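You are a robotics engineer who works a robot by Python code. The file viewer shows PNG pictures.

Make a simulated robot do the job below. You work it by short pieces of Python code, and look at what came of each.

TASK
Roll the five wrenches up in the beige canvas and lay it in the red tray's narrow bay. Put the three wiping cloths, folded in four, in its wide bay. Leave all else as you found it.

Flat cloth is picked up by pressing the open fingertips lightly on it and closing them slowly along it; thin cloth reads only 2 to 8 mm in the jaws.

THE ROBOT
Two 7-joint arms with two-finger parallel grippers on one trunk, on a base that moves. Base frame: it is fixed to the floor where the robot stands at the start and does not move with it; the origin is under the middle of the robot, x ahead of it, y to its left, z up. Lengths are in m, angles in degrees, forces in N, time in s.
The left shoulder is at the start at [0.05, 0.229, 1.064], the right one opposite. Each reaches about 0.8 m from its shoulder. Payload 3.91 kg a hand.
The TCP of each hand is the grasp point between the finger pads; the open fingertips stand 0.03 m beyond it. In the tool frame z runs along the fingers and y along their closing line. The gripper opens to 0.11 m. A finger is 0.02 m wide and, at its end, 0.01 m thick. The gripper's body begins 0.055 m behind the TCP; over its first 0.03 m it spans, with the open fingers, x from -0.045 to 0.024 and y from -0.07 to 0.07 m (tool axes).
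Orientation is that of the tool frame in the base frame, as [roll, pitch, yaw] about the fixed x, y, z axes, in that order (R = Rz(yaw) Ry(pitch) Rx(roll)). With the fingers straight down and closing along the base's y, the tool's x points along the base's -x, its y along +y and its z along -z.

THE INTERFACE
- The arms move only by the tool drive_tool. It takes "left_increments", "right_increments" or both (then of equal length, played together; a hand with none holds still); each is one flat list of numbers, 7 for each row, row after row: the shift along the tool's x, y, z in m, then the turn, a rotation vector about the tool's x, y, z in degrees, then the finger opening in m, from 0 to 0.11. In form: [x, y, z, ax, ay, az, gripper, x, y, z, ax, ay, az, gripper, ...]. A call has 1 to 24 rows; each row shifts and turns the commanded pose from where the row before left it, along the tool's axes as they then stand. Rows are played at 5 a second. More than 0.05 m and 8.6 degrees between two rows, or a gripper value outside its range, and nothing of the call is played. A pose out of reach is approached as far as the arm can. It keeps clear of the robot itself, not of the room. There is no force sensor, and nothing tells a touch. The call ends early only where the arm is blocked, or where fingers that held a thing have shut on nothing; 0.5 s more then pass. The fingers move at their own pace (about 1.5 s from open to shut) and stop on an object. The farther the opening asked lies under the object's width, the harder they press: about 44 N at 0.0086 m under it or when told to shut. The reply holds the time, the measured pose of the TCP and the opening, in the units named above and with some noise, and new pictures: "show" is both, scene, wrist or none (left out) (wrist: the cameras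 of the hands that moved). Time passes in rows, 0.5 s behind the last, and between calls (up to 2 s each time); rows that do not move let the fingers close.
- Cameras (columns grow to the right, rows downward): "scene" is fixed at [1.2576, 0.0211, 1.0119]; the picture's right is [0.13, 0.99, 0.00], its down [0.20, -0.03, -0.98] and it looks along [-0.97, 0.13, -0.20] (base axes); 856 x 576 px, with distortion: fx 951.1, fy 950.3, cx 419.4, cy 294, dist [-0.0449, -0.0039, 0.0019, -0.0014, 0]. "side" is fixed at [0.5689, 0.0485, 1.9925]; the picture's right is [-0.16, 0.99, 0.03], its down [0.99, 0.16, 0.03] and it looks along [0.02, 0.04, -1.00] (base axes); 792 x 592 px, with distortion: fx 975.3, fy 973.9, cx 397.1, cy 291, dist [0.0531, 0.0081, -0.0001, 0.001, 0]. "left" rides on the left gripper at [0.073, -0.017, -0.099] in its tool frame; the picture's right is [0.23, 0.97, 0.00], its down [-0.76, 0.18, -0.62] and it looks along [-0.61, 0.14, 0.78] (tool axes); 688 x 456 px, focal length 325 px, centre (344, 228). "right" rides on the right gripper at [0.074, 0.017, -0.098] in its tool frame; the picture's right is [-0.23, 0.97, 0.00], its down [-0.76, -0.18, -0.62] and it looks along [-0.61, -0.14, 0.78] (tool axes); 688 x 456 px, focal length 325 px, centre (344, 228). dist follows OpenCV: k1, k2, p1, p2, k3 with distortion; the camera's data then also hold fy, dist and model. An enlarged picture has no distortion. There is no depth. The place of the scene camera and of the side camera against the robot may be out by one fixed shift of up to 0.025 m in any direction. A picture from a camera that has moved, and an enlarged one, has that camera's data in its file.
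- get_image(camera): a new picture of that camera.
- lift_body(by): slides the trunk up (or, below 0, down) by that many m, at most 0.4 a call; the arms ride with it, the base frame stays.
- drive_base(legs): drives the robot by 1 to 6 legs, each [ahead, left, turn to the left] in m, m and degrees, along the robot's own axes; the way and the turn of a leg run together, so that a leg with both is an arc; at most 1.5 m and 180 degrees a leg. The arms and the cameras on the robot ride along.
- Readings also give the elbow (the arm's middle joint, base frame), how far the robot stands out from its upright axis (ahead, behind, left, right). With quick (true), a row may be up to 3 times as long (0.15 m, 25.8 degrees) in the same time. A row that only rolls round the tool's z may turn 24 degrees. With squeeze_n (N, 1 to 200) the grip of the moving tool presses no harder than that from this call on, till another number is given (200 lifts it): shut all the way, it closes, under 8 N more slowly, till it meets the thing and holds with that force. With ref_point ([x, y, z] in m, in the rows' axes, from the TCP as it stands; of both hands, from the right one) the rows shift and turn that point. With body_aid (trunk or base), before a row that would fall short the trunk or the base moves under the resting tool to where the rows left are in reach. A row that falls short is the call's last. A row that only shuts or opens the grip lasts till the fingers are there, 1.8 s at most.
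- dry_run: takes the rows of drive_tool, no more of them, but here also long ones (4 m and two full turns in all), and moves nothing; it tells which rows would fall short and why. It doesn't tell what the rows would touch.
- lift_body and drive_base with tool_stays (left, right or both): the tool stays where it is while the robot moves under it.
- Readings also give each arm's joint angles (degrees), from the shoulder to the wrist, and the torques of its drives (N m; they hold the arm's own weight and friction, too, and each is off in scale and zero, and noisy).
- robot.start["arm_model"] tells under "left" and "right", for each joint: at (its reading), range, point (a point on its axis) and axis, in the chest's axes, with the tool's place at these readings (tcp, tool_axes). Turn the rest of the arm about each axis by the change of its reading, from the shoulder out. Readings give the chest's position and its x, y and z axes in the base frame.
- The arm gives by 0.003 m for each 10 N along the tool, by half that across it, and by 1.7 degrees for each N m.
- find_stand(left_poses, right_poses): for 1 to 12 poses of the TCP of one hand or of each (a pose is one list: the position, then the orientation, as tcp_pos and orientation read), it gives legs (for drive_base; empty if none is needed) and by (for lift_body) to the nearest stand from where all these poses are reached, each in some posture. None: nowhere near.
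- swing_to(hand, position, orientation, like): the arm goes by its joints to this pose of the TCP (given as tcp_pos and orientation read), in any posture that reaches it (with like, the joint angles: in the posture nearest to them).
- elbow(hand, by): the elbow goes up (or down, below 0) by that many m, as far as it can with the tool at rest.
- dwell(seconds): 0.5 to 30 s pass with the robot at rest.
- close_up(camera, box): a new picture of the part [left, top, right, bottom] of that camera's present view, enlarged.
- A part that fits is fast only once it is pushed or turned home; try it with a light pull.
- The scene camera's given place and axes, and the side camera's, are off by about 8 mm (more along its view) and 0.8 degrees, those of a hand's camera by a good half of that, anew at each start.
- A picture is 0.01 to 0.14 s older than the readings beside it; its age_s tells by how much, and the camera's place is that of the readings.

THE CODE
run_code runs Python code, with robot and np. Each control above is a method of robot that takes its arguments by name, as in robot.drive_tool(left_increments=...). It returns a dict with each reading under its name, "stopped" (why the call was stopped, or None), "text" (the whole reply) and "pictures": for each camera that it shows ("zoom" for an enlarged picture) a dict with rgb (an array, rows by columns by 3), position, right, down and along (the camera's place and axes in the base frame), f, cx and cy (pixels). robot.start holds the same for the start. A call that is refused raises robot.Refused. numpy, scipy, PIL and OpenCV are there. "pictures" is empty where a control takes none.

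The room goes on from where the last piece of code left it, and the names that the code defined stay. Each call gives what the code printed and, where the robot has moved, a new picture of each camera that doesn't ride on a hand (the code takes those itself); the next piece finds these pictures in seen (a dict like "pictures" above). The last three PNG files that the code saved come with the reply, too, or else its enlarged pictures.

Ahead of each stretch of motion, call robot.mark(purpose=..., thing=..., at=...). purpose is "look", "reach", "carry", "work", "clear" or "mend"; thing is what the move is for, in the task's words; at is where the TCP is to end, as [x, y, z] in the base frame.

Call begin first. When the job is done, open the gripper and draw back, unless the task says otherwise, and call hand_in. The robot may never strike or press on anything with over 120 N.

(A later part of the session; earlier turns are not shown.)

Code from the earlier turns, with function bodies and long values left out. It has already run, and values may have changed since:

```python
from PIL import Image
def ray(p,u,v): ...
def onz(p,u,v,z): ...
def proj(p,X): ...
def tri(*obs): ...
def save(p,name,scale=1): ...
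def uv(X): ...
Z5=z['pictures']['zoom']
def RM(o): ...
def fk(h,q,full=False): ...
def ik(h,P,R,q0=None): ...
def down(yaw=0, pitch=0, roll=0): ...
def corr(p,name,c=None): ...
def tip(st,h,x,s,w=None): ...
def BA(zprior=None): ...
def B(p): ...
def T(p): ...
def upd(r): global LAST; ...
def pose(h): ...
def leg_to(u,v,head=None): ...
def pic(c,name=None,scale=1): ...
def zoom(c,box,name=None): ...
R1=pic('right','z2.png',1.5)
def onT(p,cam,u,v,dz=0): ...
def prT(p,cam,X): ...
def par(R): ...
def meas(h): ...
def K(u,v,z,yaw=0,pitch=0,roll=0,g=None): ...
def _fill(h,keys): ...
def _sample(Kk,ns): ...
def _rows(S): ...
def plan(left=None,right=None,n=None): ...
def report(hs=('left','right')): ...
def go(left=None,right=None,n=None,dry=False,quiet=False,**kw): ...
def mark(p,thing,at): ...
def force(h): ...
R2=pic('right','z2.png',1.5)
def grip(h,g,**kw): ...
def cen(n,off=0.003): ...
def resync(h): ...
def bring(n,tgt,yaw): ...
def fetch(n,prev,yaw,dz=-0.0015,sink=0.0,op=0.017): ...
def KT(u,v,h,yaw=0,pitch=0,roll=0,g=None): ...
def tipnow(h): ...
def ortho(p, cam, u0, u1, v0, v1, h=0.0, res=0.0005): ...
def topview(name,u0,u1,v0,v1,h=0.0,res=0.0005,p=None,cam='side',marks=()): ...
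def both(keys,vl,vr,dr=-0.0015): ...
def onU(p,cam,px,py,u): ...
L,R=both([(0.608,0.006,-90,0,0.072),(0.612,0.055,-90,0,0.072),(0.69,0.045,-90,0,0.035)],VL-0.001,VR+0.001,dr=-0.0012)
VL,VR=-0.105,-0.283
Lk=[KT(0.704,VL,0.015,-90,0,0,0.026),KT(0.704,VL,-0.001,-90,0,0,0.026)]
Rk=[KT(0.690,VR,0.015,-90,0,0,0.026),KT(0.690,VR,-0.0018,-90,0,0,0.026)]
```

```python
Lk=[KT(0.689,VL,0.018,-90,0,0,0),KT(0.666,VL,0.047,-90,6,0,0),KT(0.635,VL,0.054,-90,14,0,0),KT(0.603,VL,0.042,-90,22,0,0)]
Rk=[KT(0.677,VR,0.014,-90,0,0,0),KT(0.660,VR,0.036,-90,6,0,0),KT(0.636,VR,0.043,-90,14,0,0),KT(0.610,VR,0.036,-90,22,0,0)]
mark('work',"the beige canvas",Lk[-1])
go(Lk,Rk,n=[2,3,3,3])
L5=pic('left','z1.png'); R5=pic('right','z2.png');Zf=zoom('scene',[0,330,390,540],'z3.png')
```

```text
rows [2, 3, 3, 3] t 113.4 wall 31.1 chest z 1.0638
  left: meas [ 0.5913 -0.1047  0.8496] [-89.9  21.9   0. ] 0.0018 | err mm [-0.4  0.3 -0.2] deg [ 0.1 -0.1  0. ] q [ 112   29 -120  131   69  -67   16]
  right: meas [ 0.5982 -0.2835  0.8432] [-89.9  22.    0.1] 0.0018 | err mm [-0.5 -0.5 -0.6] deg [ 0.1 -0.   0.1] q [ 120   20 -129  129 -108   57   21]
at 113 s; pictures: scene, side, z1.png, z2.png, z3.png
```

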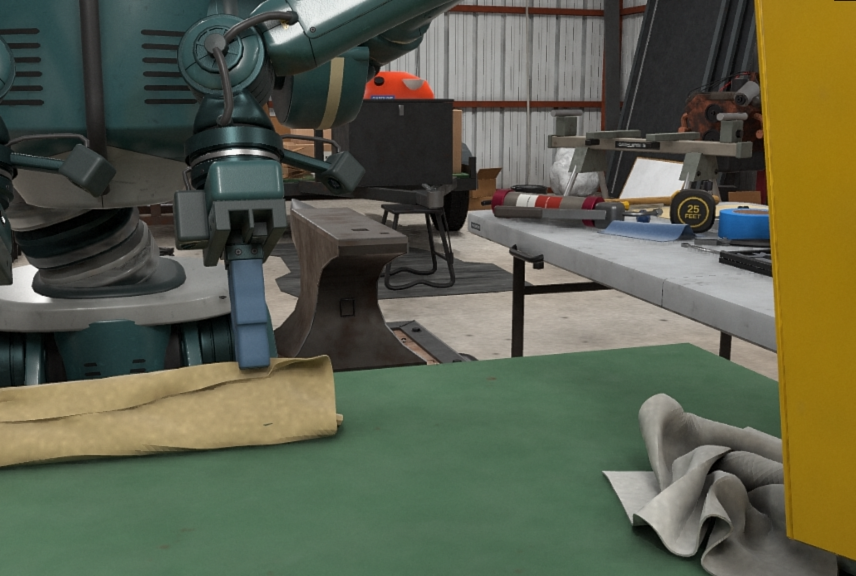

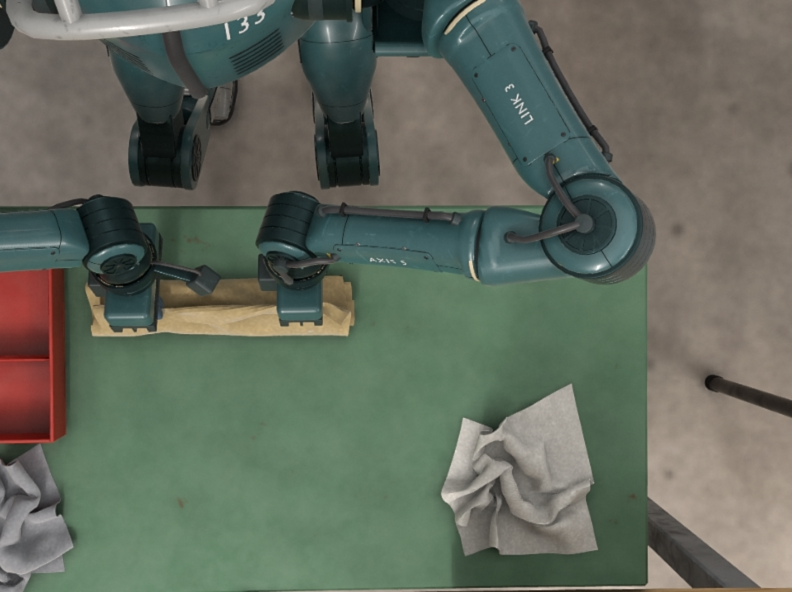

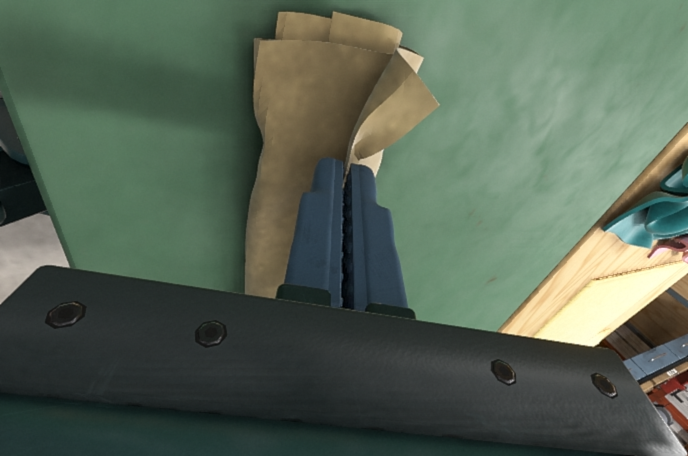

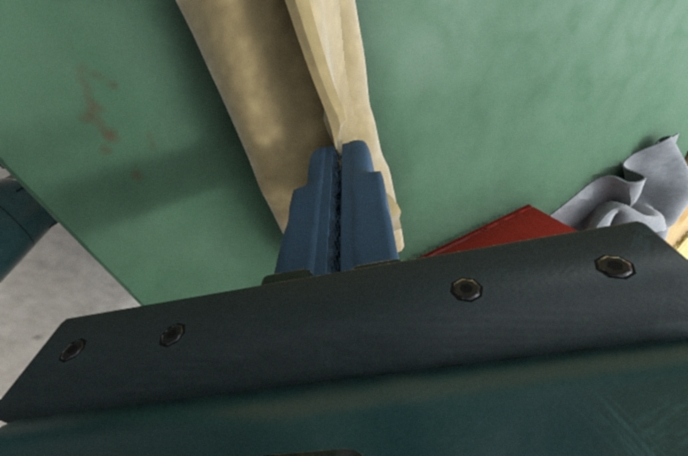

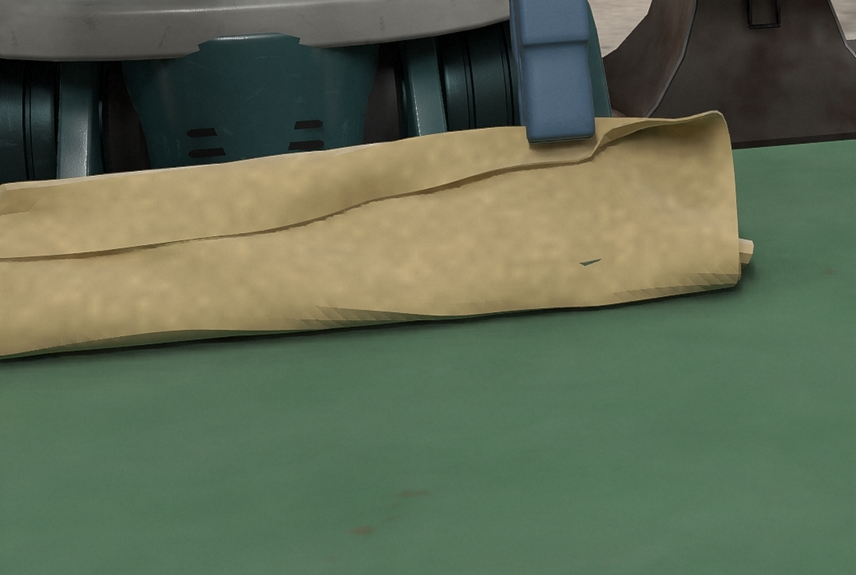

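```python
Lk=[KT(0.595,VL,0.029,-90,10,0,0),KT(0.588,VL,0.027,-90,3,0,0.016),KT(0.558,VL,0.021,-90,-3,0,0.016),KT(0.548,VL,0.055,-90,0,0,0.03)]
Rk=[KT(0.602,VR,0.024,-90,10,0,0),KT(0.595,VR,0.021,-90,3,0,0.016),KT(0.560,VR,0.017,-90,-3,0,0.016),KT(0.550,VR,0.055,-90,0,0,0.03)]
mark('work',"the beige canvas",Lk[-2])
go(Lk,Rk,n=[3,3,5,3])
L5=pic('left','z1.png'); topview('z2.png',0.52,0.70,-0.40,0.0,h=0.015,res=0.0004);Zf=zoom('scene',[0,330,390,540],'z3.png')
```

```text
rows [3, 3, 5, 3] t 116.7 wall 76.9 chest z 1.0645
  left: meas [ 0.5482 -0.1047  0.865 ] [-89.8   0.2   0. ] 0.0301 | err mm [ 0.2  0.3 -0. ] deg [0.2 0.2 0. ] q [ 113   31 -115  126   98  -68   -1]
  right: meas [ 0.549  -0.2832  0.8642] [-90.    0.   -0.1] 0.0301 | err mm [-1.  -0.2 -0.8] deg [ 0.   0.  -0.1] q [ 121   25 -123  125  -76   60   -2]
at 117 s; pictures: scene, side, z1.png, z2.png, z3.png
```

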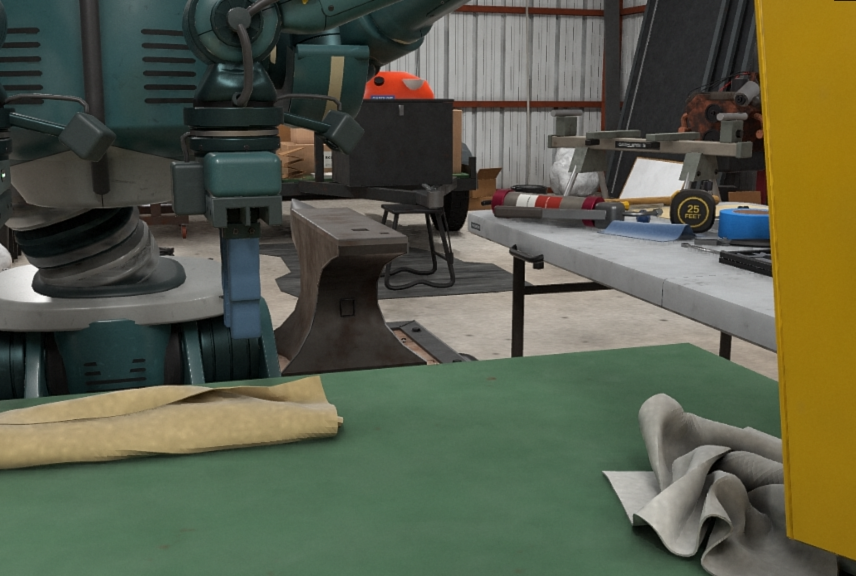

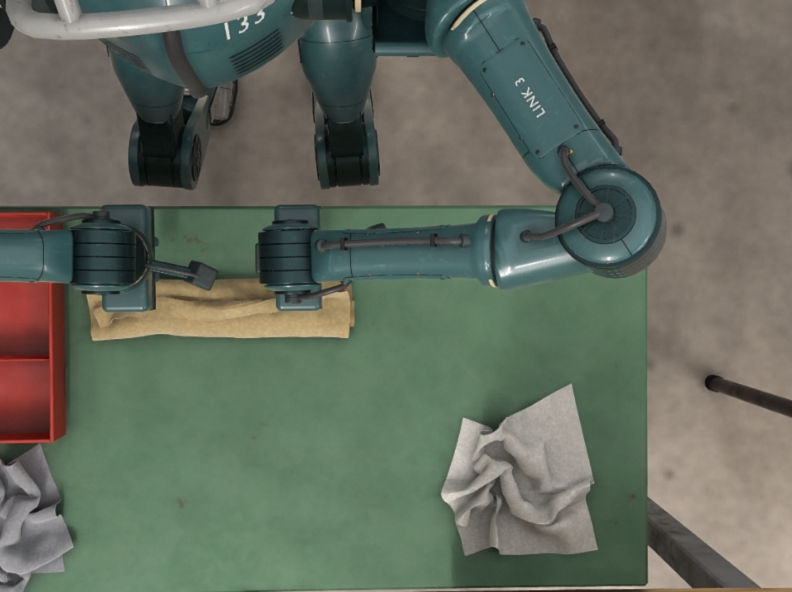

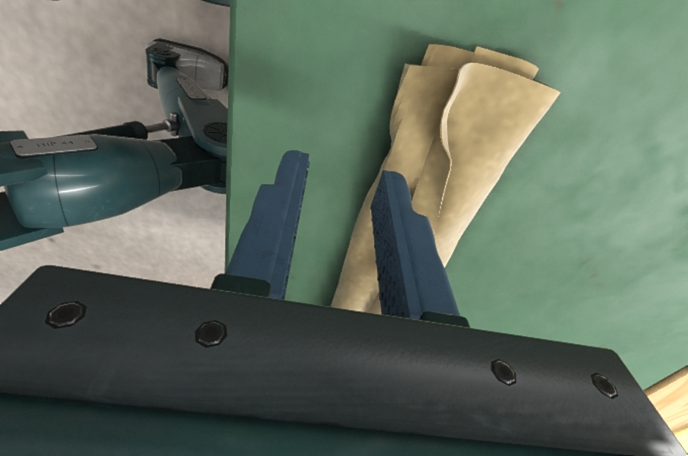

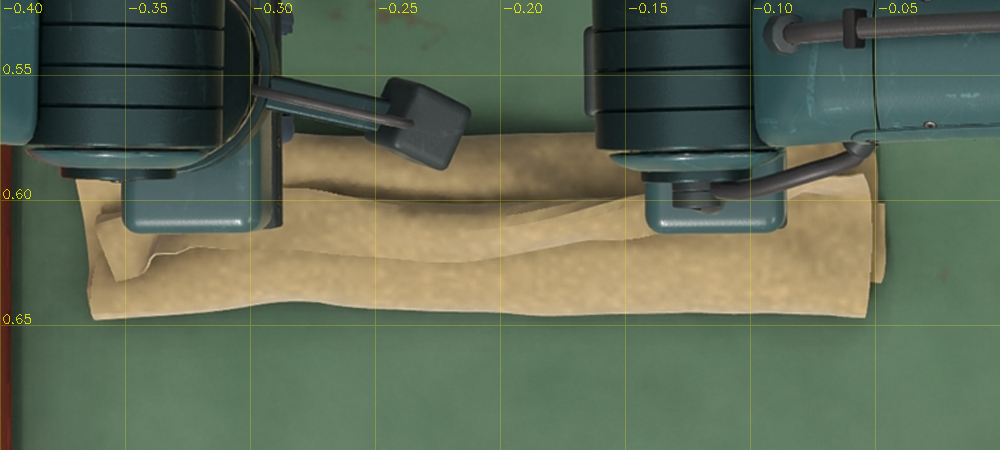

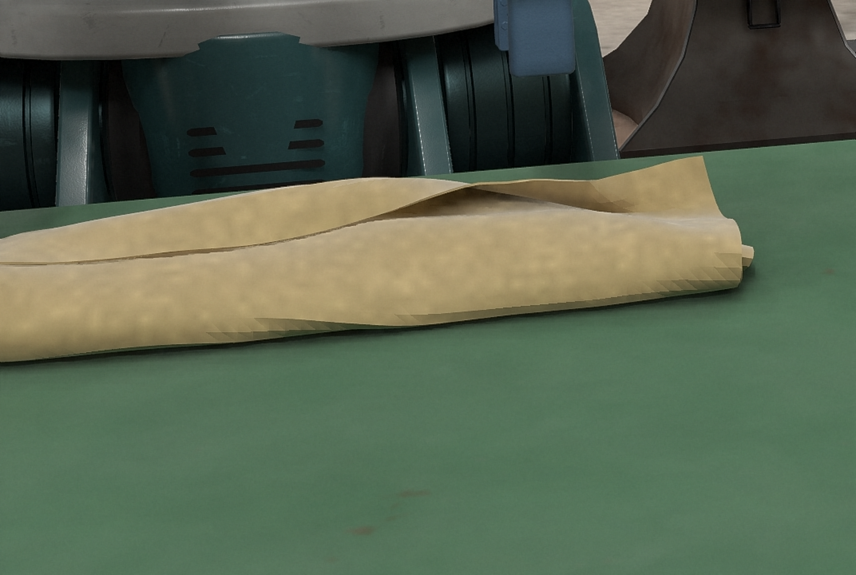

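```python
def crop(p,box,s,name=None):
    l,t,r_,b=box; im=Image.fromarray(p['rgb']).crop(box).resize((int((r_-l)*s),int((b-t)*s)),Image.BICUBIC)
    q=dict(p); q['rgb']=np.array(im); q['f']=p['f']*s; q['fy']=p.get('fy',p['f'])*s; q['cx']=(p['cx']-l)*s; q['cy']=(p['cy']-t)*s
    if name: im.save(name)
    return q
a=ortho(Z5,'side',0.47,0.79,-0.80,-0.36,0.06); b=ortho(R1,'right',0.47,0.79,-0.80,-0.36,0.06); c_=ortho(R2,'right',0.47,0.79,-0.80,-0.36,0.06)
topview('z1.png',0.47,0.79,-0.80,-0.36,0.06,p=Z5); topview('z2.png',0.47,0.79,-0.80,-0.36,0.06,p=R1,cam='right'); topview('z3.png',0.47,0.79,-0.80,-0.36,0.06,p=R2,cam='right');
```

```text
at 117 s; pictures: z1.png, z2.png, z3.png
```

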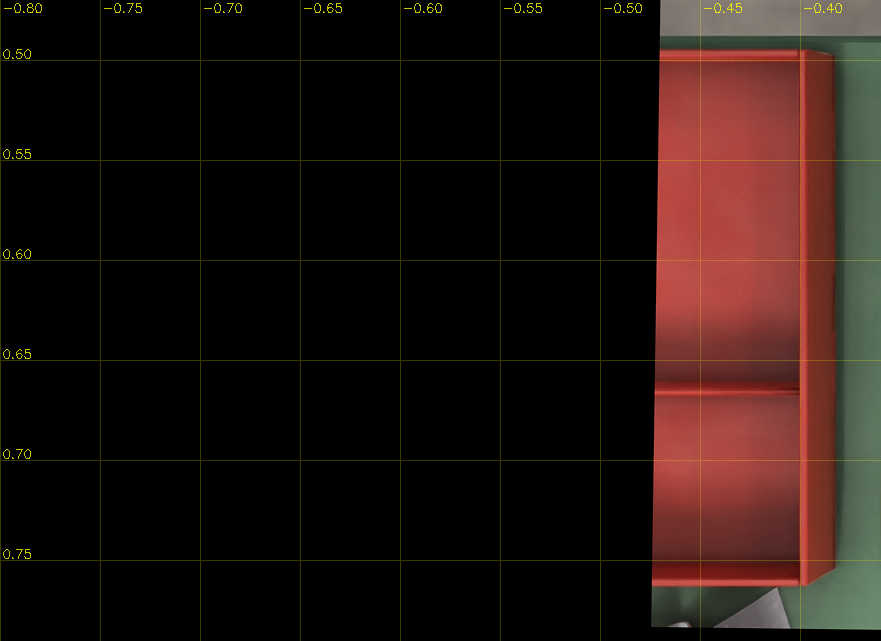

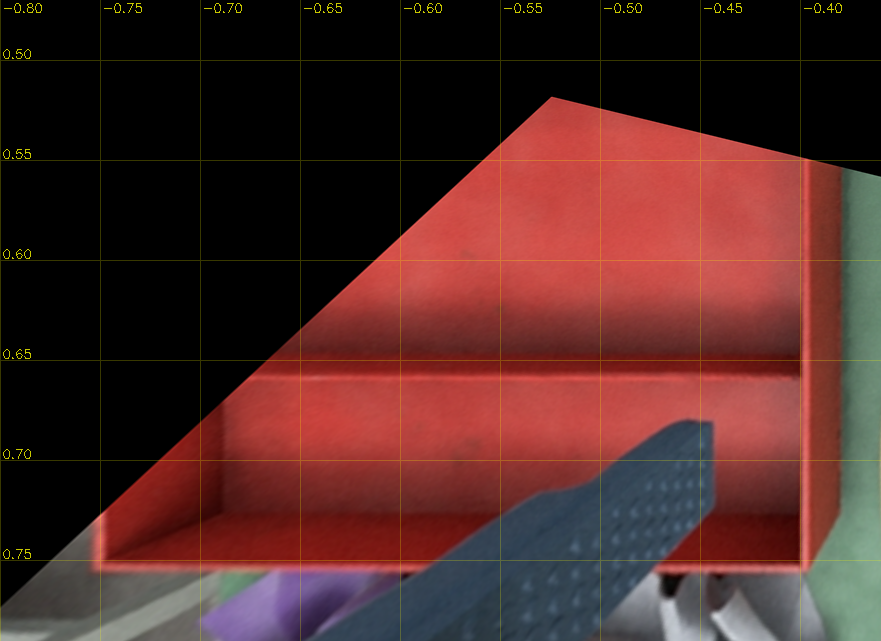

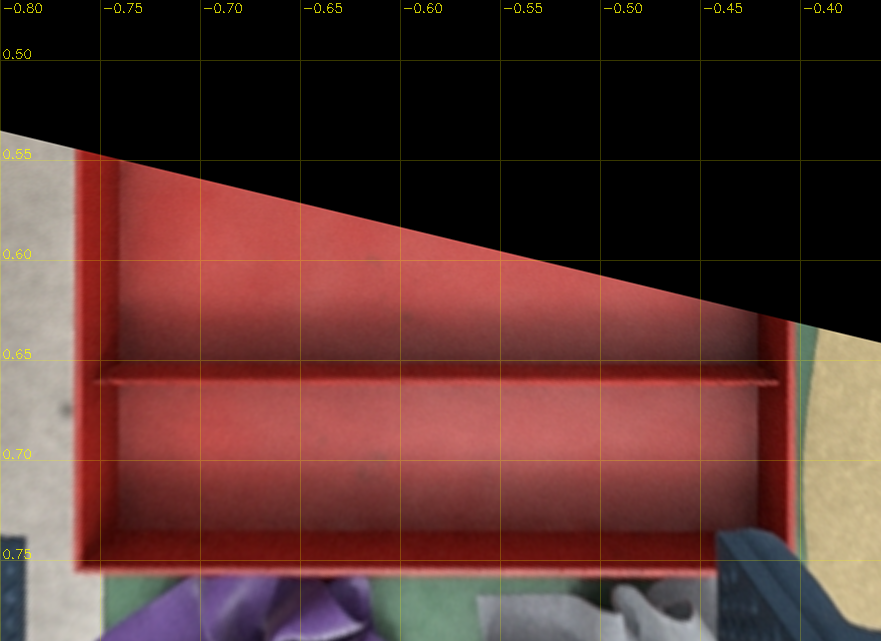

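```python
Lk=[KT(0.60,-0.01,0.10,-60,0,0,0.036),KT(0.66,0.10,0.15,-10,0,0,0.036),KT(0.66,0.10,0.15,-10,0,0,0.036)]
Rk=[KT(0.575,-0.255,0.062,-90,0,0,0.065),KT(0.609,-0.205,0.052,-90,0,0,0.09),KT(0.609,-0.205,0.0005,-90,0,0,0.09)]
mark('reach',"the canvas roll",Rk[-1])
go(Lk,Rk,n=[4,6,5])
R5=pic('right','z1.png'); Zf=zoom('scene',[0,330,390,540],'z2.png'); topview('z3.png',0.52,0.70,-0.40,0.0,h=0.015,res=0.0004);
```

```text
rows [5, 8, 5] t 120.6 wall 3.1 chest z 1.0648
  left: meas [0.6603 0.0997 0.9596] [-10.3  -0.2  -0.2] 0.036 | err mm [ 0.3 -0.3 -0.4] deg [-0.3 -0.2 -0.2] q [ 127   57 -122  104  109  -86   30]
  right: meas [ 0.6082 -0.2052  0.8084] [-90.    0.   -0.2] 0.0899 | err mm [-0.8 -0.2 -2.1] deg [ 0.   0.  -0.2] q [ 109    8 -123  103  -76   58   -5]
at 121 s; pictures: scene, side, z1.png, z2.png, z3.png
```

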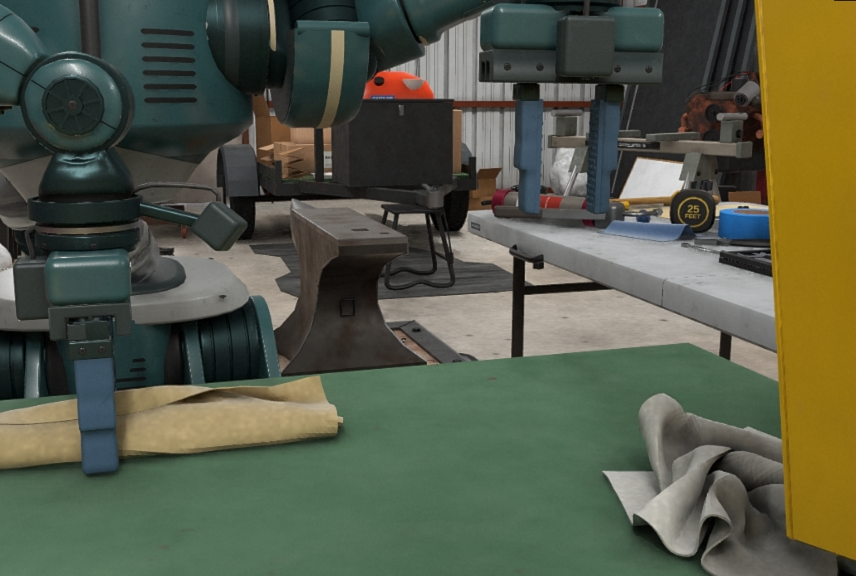

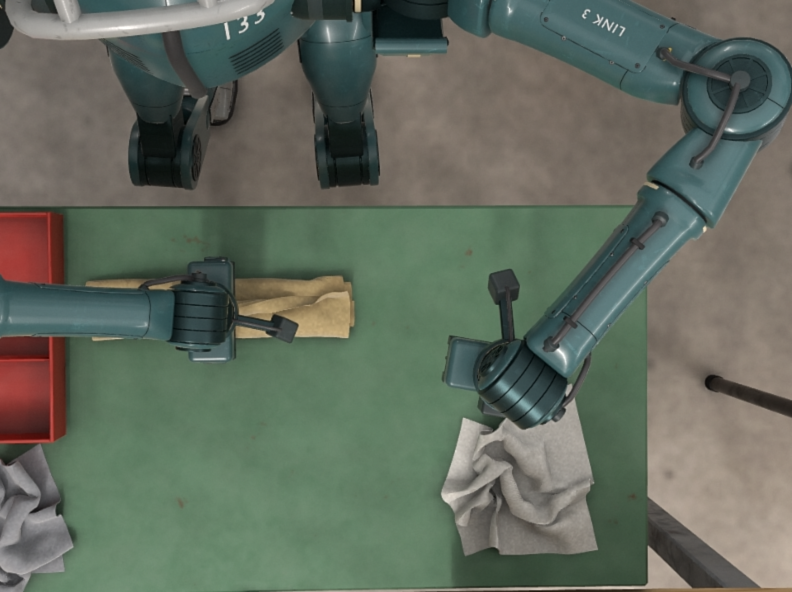

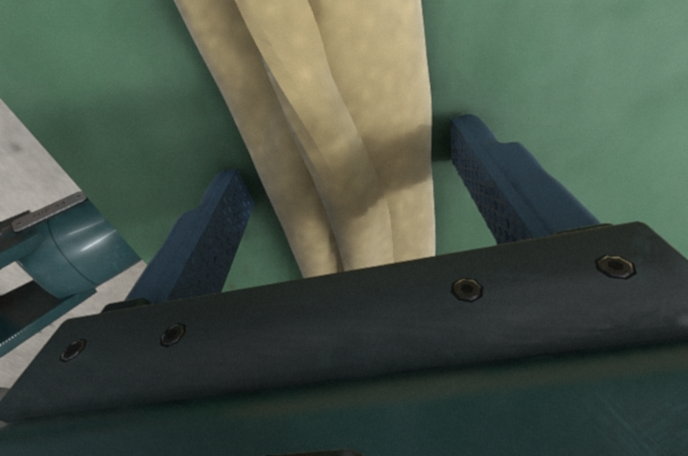

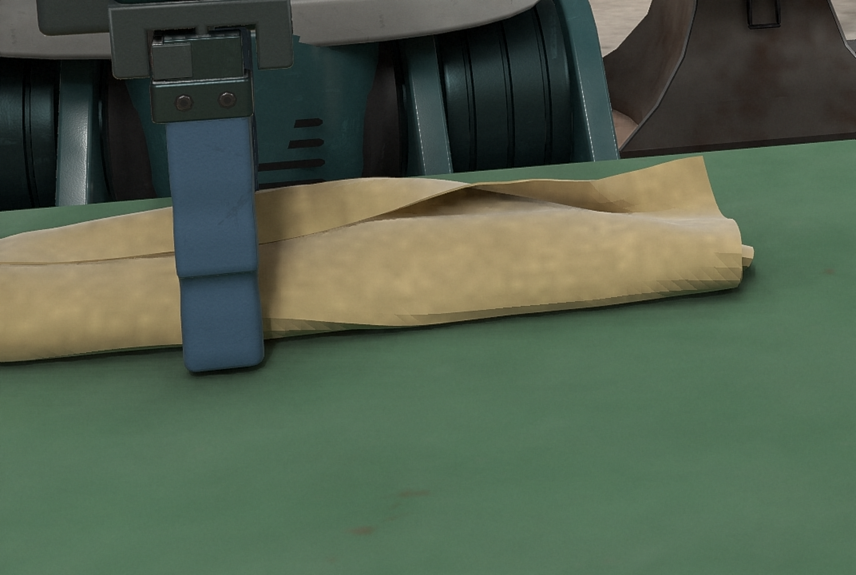

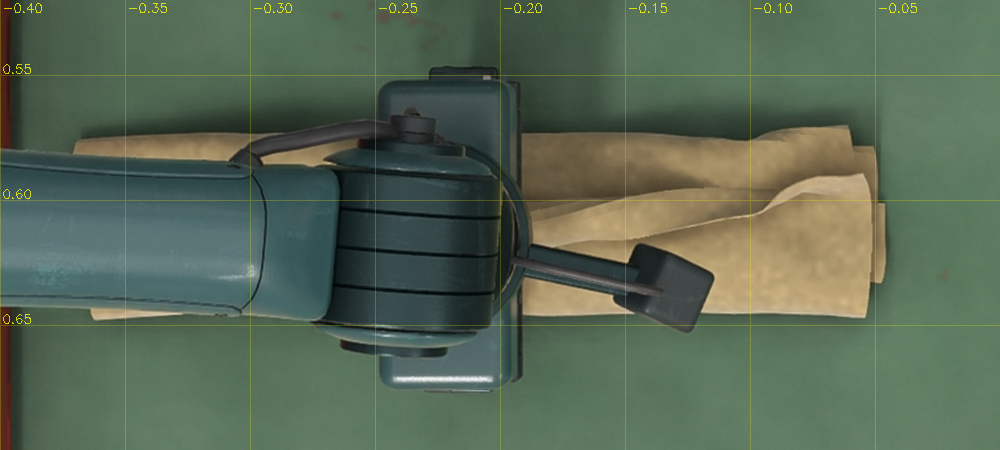

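```python
mark('carry',"the canvas roll",KT(0.713,-0.5725,0.005))
grip('right',0.0,squeeze_n=20)
Zf=zoom('scene',[0,330,390,540],'z1.png')
go(right=[KT(0.609,-0.205,0.012,-90),KT(0.612,-0.207,0.05,-90)],n=[3,3])
R5=pic('right','z2.png'); Zf=zoom('scene',[0,280,390,520],'z3.png')
```

```text
rows [1] t 123.8 wall 41.4 chest z 1.0648
  right: meas [ 0.6085 -0.2051  0.8094] [-89.9   0.1  -0.2] 0.0395 | err mm [-0.5 -0.1 -1.1] deg [ 0.1  0.1 -0.2] q [ 109    8 -123  103  -76   58   -6]
STOPPED stopped in row 6 (right hand): the held thing left the tool; the commanded pose is now the measured one
time_s: 125.3
left_tcp_pos: [0.6352, 0.206, 0.9597]
left_orientation: [-179.8, -0.2, 179.1]
left_gripper_width: 0.036
left_joint angles: [127.1, 56.8, -122.5, 103.5, 109.0, -85.5, 29.9]
left_joint torques: [9.23, -5.11, 7.86, -3.19, 0.05, 0.07, -0.1]
left_elbow: [0.3691, 0.344, 1.167]
right_tcp_pos: [0.6369, -0.1052, 0.8588]
right_orientation: [179.8, 0.0, 99.4]
right_gripper_width: 0.0238
right_joint angles: [113.6, 11.4, -118.7, 103.8, -71.0, 62.9, -8.0]
right_joint torques: [11.96, 2.51, 5.14, -1.32, -0.01, -0.03, -0.02]
right_elbow: [0.624, -0.3759, 1.179]
right joints allow a turn about the tool's z of: [210.0, -160.0]
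trunk travel left (down, up): [-0.285, 0.218]
robot x, y, heading: [0.2492, -0.1601, 9.6]
stands out: [0.49, 0.3, 0.55, 0.33]
chest position: [0.2477, -0.1626, 1.0648]
chest axes: [[0.9862, 0.1657, 0.0001], [-0.1657, 0.9862, 0.0], [-0.0001, 0.0, 1.0]]
stopped in row 6 (right hand): the held thing left the tool; the commanded pose is now the measured one
  right: meas [ 0.6113 -0.2075  0.8588] [-90.    0.2   0. ] 0.0238 | err mm [-0.7 -0.5 -1.2] deg [0.  0.2 0. ] q [ 114   11 -119  104  -71   63   -8]
Traceback (most recent call last):
  File "code46", line 5, in <module>
    go(right=[KT(0.609,-0.205,0.012,-90),KT(0.612,-0.207,0.05,-90)],n=[3,3])
    ~~^^^^^^^^^^^^^^^^^^^^^^^^^^^^^^^^^^^^^^^^^^^^^^^^^^^^^^^^^^^^^^^^^^^^^^
  File "code9", line 68, in go
    print('STOPPED',r['stopped']); print(r['text']); report(SS); raise RuntimeError('stopped')
                                                                 ^^^^^^^^^^^^^^^^^^^^^^^^^^^^^
RuntimeError: stopped
at 125 s; pictures: scene, side, z1.png
```

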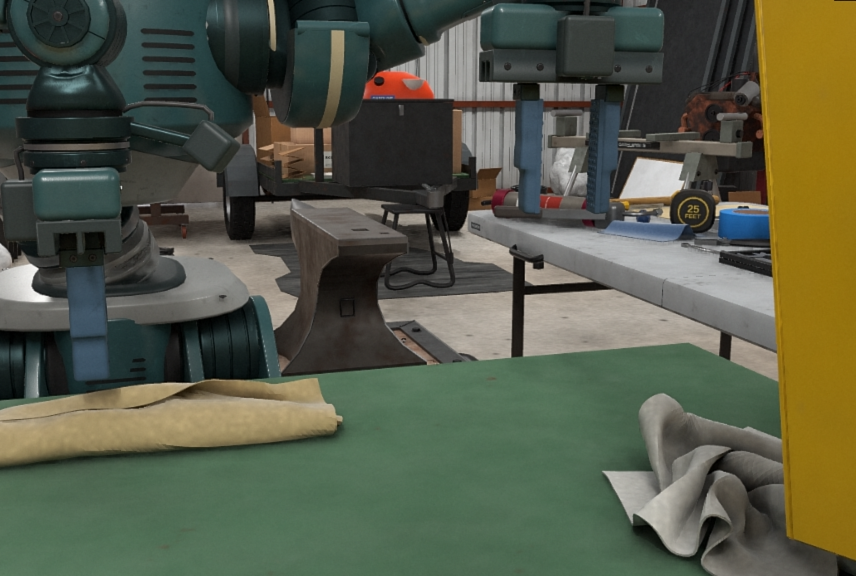

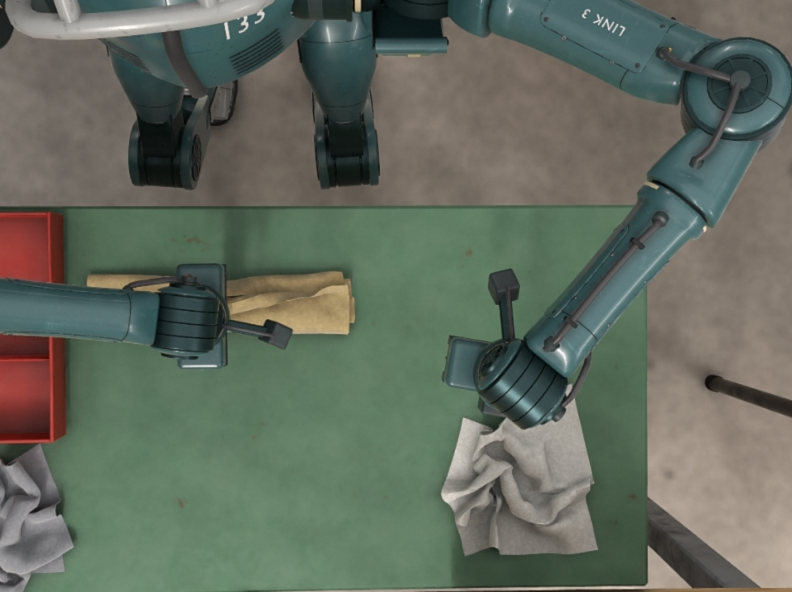

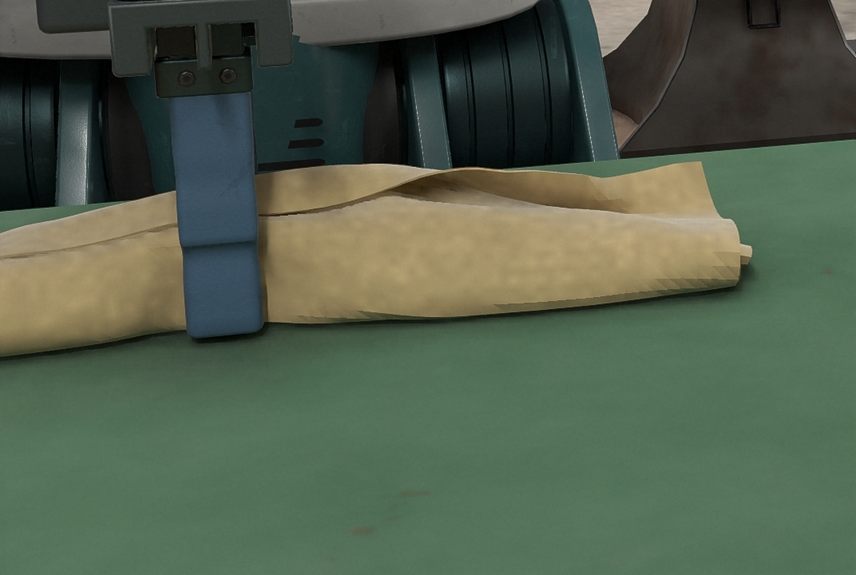

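```python
resync('right')
VL,VR=-0.117,-0.293
Lk=[KT(0.604,VL,0.055,-90,0,0,0.09)]
Rk=[KT(0.604,VR,0.052,-90,0,0,0.09)]
mark('mend',"the canvas roll",KT(0.604,VR,0.0))
go(Lk,Rk,n=[8])
topview('z1.png',0.53,0.69,-0.20,0.0,h=0.008,res=0.00025,p=pic('left'),cam='left')
topview('z2.png',0.53,0.69,-0.42,-0.22,h=0.008,res=0.00025,p=pic('right'),cam='right')
topview('z3.png',0.52,0.70,-0.40,0.0,h=0.008,res=0.0004);
```

```text
rows [13] t 128.5 wall 5.5 chest z 1.064
  left: meas [ 0.6031 -0.1176  0.8653] [-90.4  -0.3   0.1] 0.0903 | err mm [-0.9 -0.6  0.3] deg [-0.4 -0.3  0.1] q [ 110   28 -114  114  102  -70  -11]
  right: meas [ 0.6044 -0.2929  0.8619] [-90.    0.2   0.1] 0.0896 | err mm [ 0.4  0.1 -0.1] deg [0.  0.2 0.1] q [ 117   27 -123  115  -75   63  -12]
at 128 s; pictures: scene, side, z1.png, z2.png, z3.png
```

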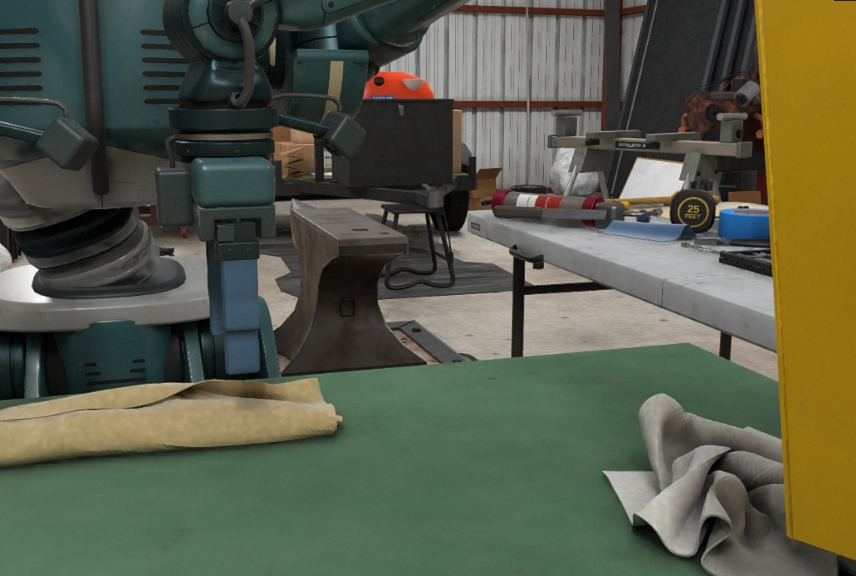

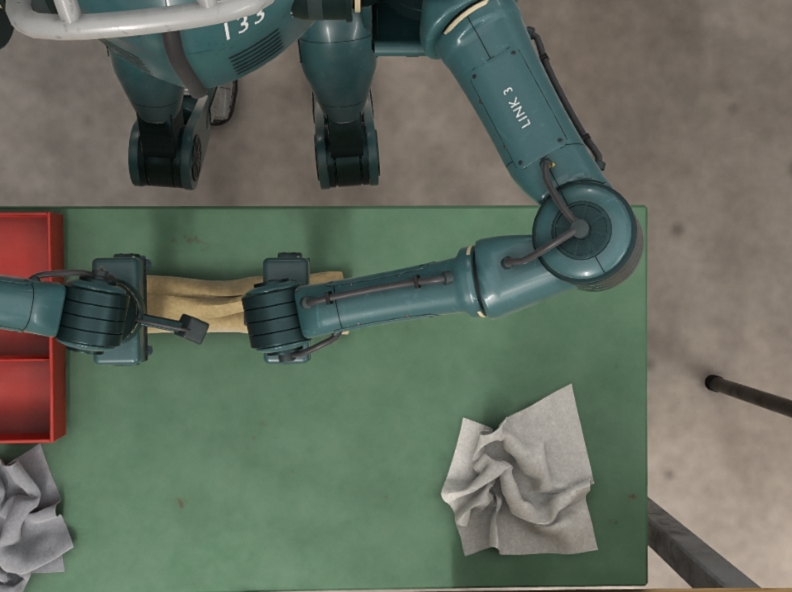

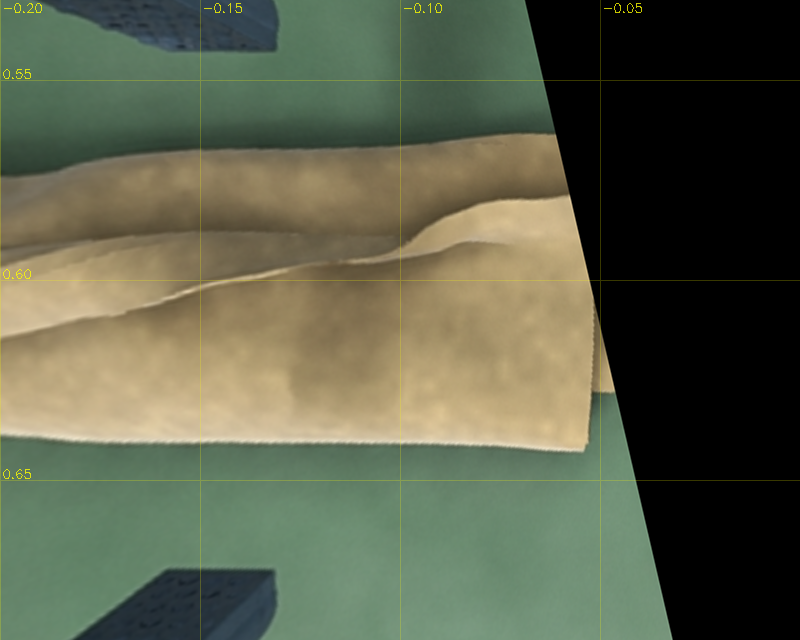

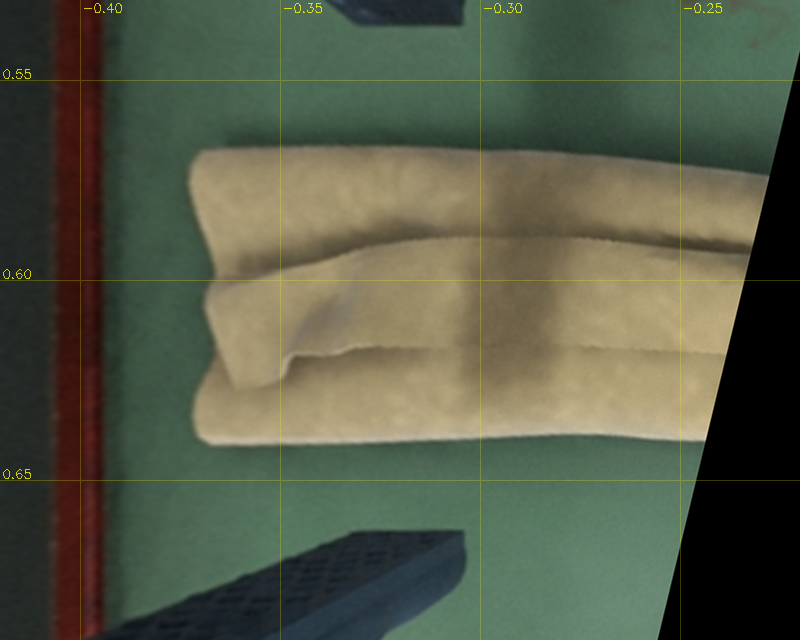

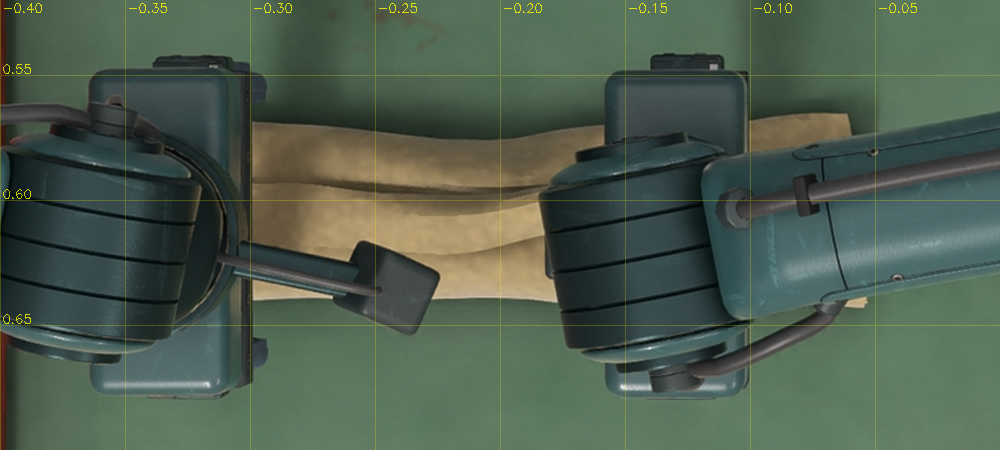

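```python
VL,VR=-0.110,-0.300
mark('reach',"the canvas roll",KT(0.604,VR,0.0))
go([KT(0.6045,VL,-0.0005,-90,0,0,0.086)],[KT(0.604,VR,-0.0025,-90,0,0,0.086)],n=[5])
go([KT(0.6045,VL,-0.0005,-90,0,0,0.06),KT(0.6045,VL,-0.0005,-90,0,0,0.0)],[KT(0.604,VR,-0.0025,-90,0,0,0.06),KT(0.604,VR,-0.0025,-90,0,0,0.0)],n=[3,1],squeeze_n=20)
Zf=zoom('scene',[0,330,390,540],'z1.png'); L5=pic('left','z2.png'); R5=pic('right','z3.png')
```

```text
rows [5] t 129.9 wall 0.9 chest z 1.0653
  left: meas [ 0.6035 -0.1103  0.8098] [-90.4  -0.2  -0.1] 0.0875 | err mm [-1.  -0.3  0.3] deg [-0.4 -0.2 -0.1] q [ 104   28 -118  113   94  -65   -9]
  right: meas [ 0.6037 -0.3002  0.8076] [-89.9   0.2   0. ] 0.0864 | err mm [-0.3 -0.2  0.1] deg [0.1 0.2 0. ] q [ 111   25 -128  114  -82   57  -10]
rows [3, 1] t 137.2 wall 79.7 chest z 1.0652
  left: meas [ 0.6036 -0.1103  0.8099] [-90.4  -0.3   0. ] 0.0525 | err mm [-0.9 -0.3  0.4] deg [-0.4 -0.3  0. ] q [ 104   28 -118  113   94  -65   -9]
  right: meas [ 0.6043 -0.3002  0.8075] [-89.6  -0.1  -0.1] 0.0563 | err mm [ 0.3 -0.2 -0. ] deg [ 0.4 -0.1 -0.1] q [ 111   25 -128  114  -82   57  -10]
at 137 s; pictures: scene, side, z1.png, z2.png, z3.png
```

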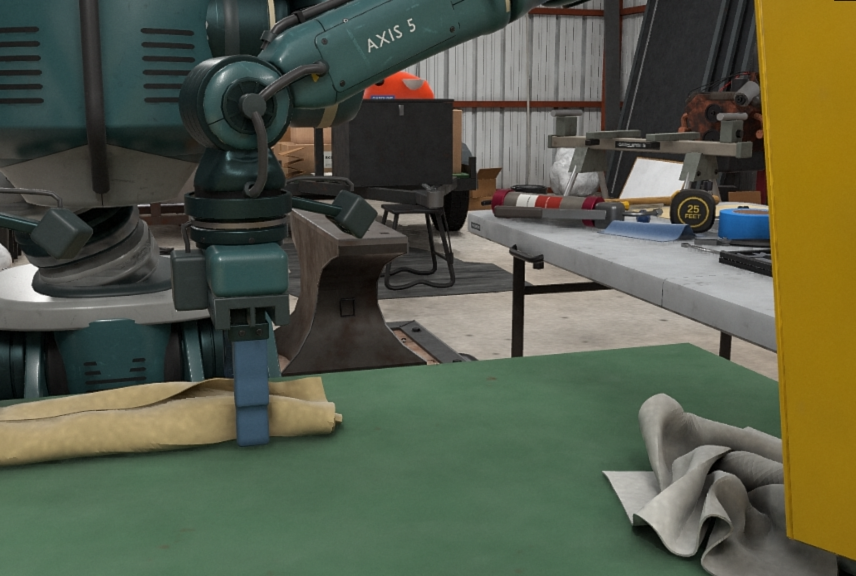

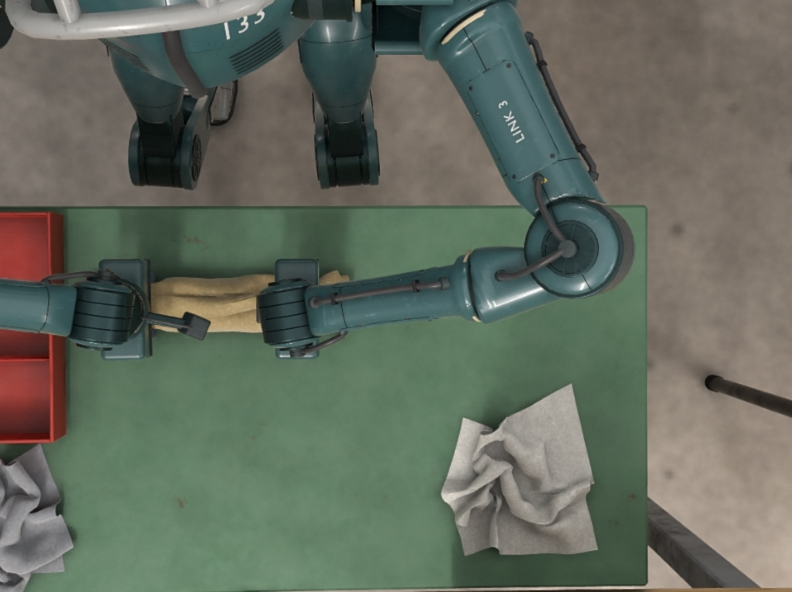

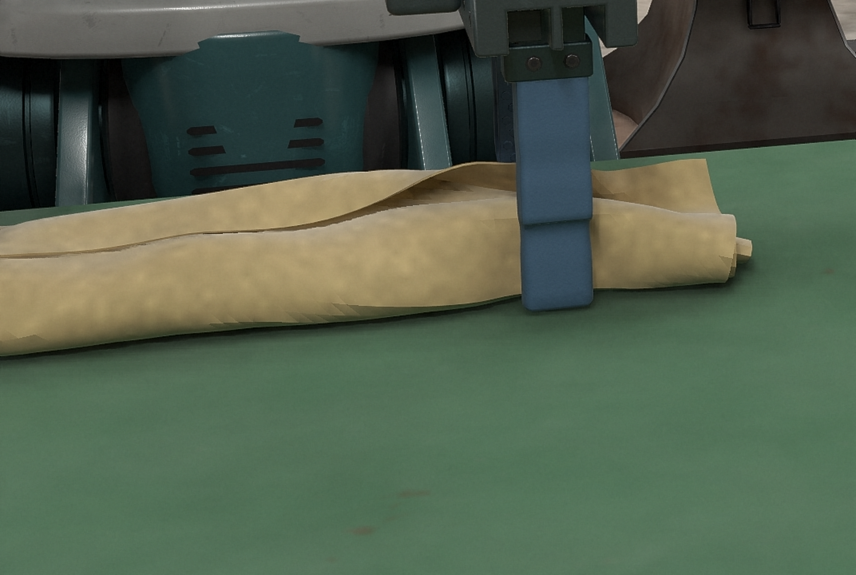

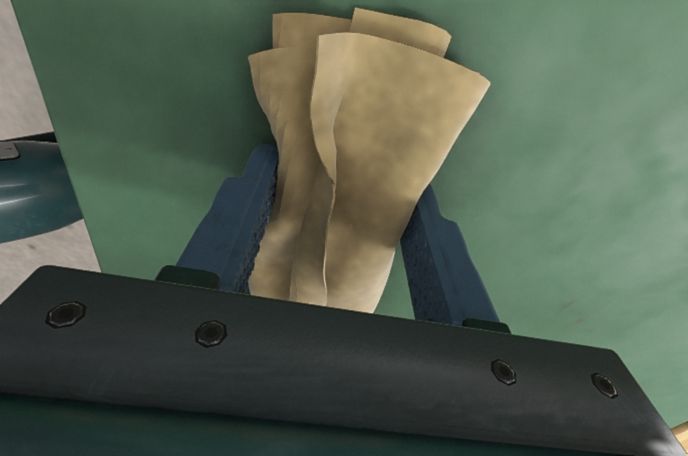

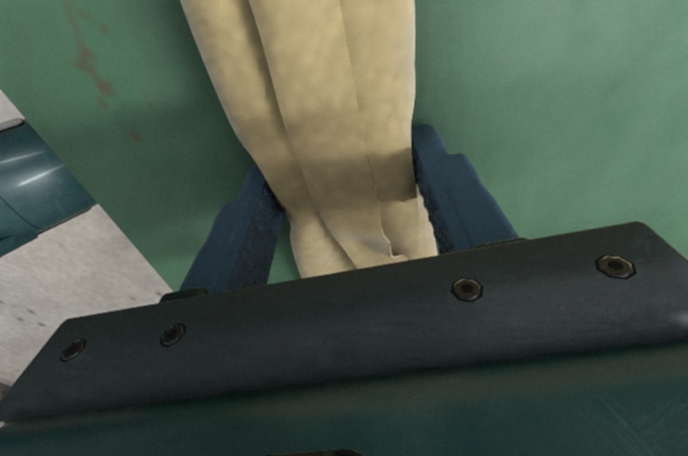

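```python
mark('carry',"the canvas roll",KT(0.711,-0.667,0.02))
go([KT(0.6045,VL,0.008,-90),KT(0.607,VL,0.035,-90)],[KT(0.604,VR,0.006,-90),KT(0.6065,VR,0.033,-90)],n=[3,3])
Zf=zoom('scene',[0,290,390,520],'z1.png'); L5=pic('left','z2.png'); R5=pic('right','z3.png')
```

```text
STOPPED stopped in row 6 (left hand): the held thing left the tool; the commanded pose is now the measured one
time_s: 138.8
left_tcp_pos: [0.6154, -0.0095, 0.8451]
left_orientation: [-179.9, 0.3, 99.2]
left_gripper_width: 0.0297
left_joint angles: [108.1, 28.8, -116.1, 113.9, 98.4, -68.0, -10.6]
left_joint torques: [10.43, -0.62, 7.57, -2.51, -0.08, 0.13, -0.1]
left_elbow: [0.502, 0.2481, 1.143]
right_tcp_pos: [0.647, -0.1971, 0.8428]
right_orientation: [-180.0, -0.2, 99.3]
right_gripper_width: 0.036
right_joint angles: [114.8, 27.1, -124.7, 114.7, -77.5, 61.0, -12.2]
right_joint torques: [11.86, 0.88, 5.48, -0.61, 0.04, -0.01, -0.07]
right_elbow: [0.614, -0.461, 1.174]
left joints allow a turn about the tool's z of: [160.0, -200.0]
right joints allow a turn about the tool's z of: [190.0, -160.0]
trunk travel left (down, up): [-0.285, 0.218]
robot x, y, heading: [0.2492, -0.1601, 9.6]
stands out: [0.44, 0.3, 0.43, 0.42]
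chest position: [0.2477, -0.1627, 1.065]
chest axes: [[0.9862, 0.1657, 0.0], [-0.1657, 0.9862, -0.0001], [-0.0001, 0.0001, 1.0]]
stopped in row 6 (left hand): the held thing left the tool; the commanded pose is now the measured one
  left: meas [ 0.6056 -0.1096  0.8451] [-90.2  -0.1  -0.3] 0.0297 | err mm [-1.4  0.4  0.1] deg [-0.2 -0.1 -0.3] q [ 108   29 -116  114   98  -68  -11]
  right: meas [ 0.6063 -0.2998  0.8428] [-90.1   0.    0.2] 0.036 | err mm [-0.2  0.2 -0.2] deg [-0.1  0.   0.2] q [ 115   27 -125  115  -78   61  -12]
Traceback (most recent call last):
  File "code49", line 3, in <module>
    go([KT(0.6045,VL,0.008,-90),KT(0.607,VL,0.035,-90)],[KT(0.604,VR,0.006,-90),KT(0.6065,VR,0.033,-90)],n=[3,3])
    ~~^^^^^^^^^^^^^^^^^^^^^^^^^^^^^^^^^^^^^^^^^^^^^^^^^^^^^^^^^^^^^^^^^^^^^^^^^^^^^^^^^^^^^^^^^^^^^^^^^^^^^^^^^^^
  File "code9", line 68, in go
    print('STOPPED',r['stopped']); print(r['text']); report(SS); raise RuntimeError('stopped')
                                                                 ^^^^^^^^^^^^^^^^^^^^^^^^^^^^^
RuntimeError: stopped
at 139 s; pictures: scene, side
```

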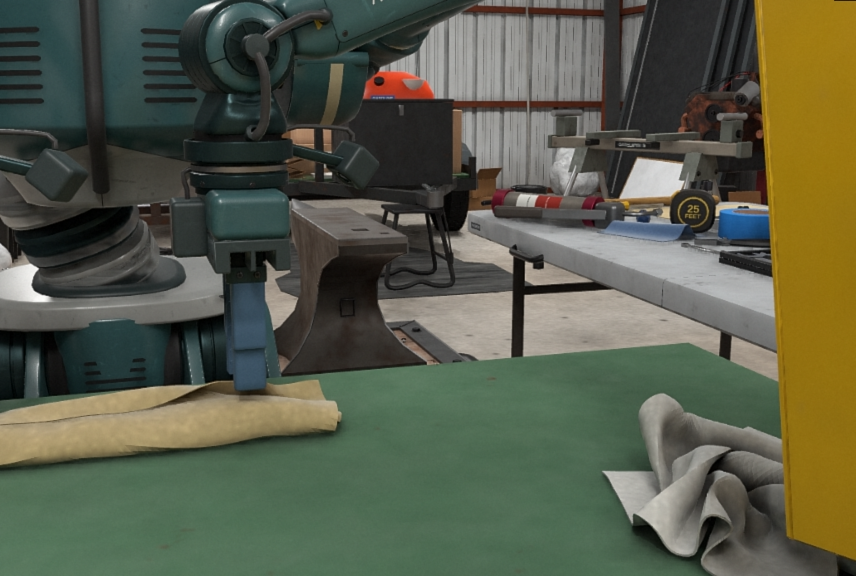

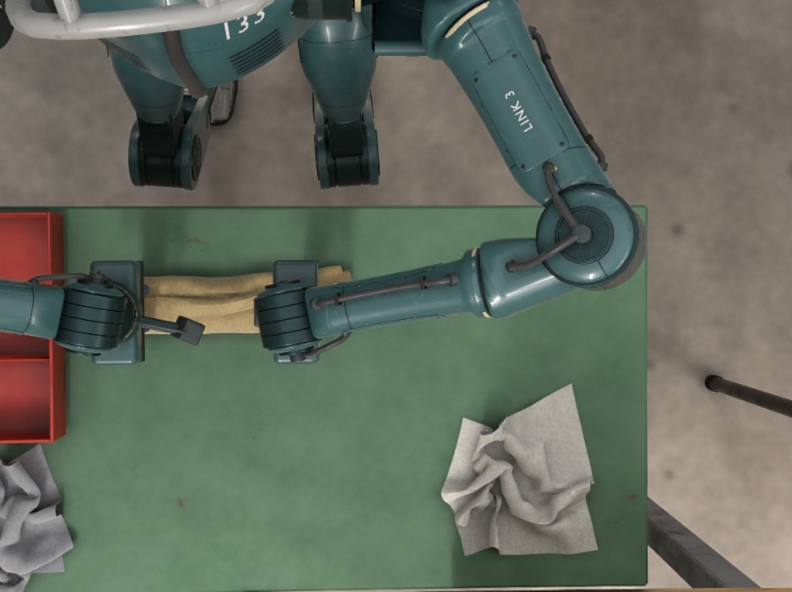

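```python
resync('left'); resync('right')
VL,VR=-0.066,-0.350
mark('mend',"the canvas roll",KT(0.604,VR,0.0))
go([KT(0.604,VL,0.045,-90,0,0,0.094)],[KT(0.604,VR,0.043,-90,0,0,0.094)],n=[5])
topview('z1.png',0.53,0.69,-0.18,0.02,h=0.008,res=0.00025,p=pic('left'),cam='left')
topview('z2.png',0.53,0.69,-0.42,-0.22,h=0.008,res=0.00025,p=pic('right'),cam='right')
topview('z3.png',0.52,0.70,-0.40,0.0,h=0.008,res=0.0004);
```

```text
rows [5] t 140.5 wall 8.7 chest z 1.0651
  left: meas [ 0.6037 -0.0658  0.8547] [-90.3   0.1   0.1] 0.0941 | err mm [-0.3  0.2 -0.3] deg [-0.3  0.1  0.1] q [ 110   37 -117  118   98  -70  -15]
  right: meas [ 0.6043 -0.3505  0.853 ] [-90.1  -0.2  -0.1] 0.0941 | err mm [ 0.3 -0.5 -0. ] deg [-0.1 -0.2 -0.1] q [ 118   37 -127  118  -78   64  -18]
at 140 s; pictures: scene, side, z1.png, z2.png, z3.png
```

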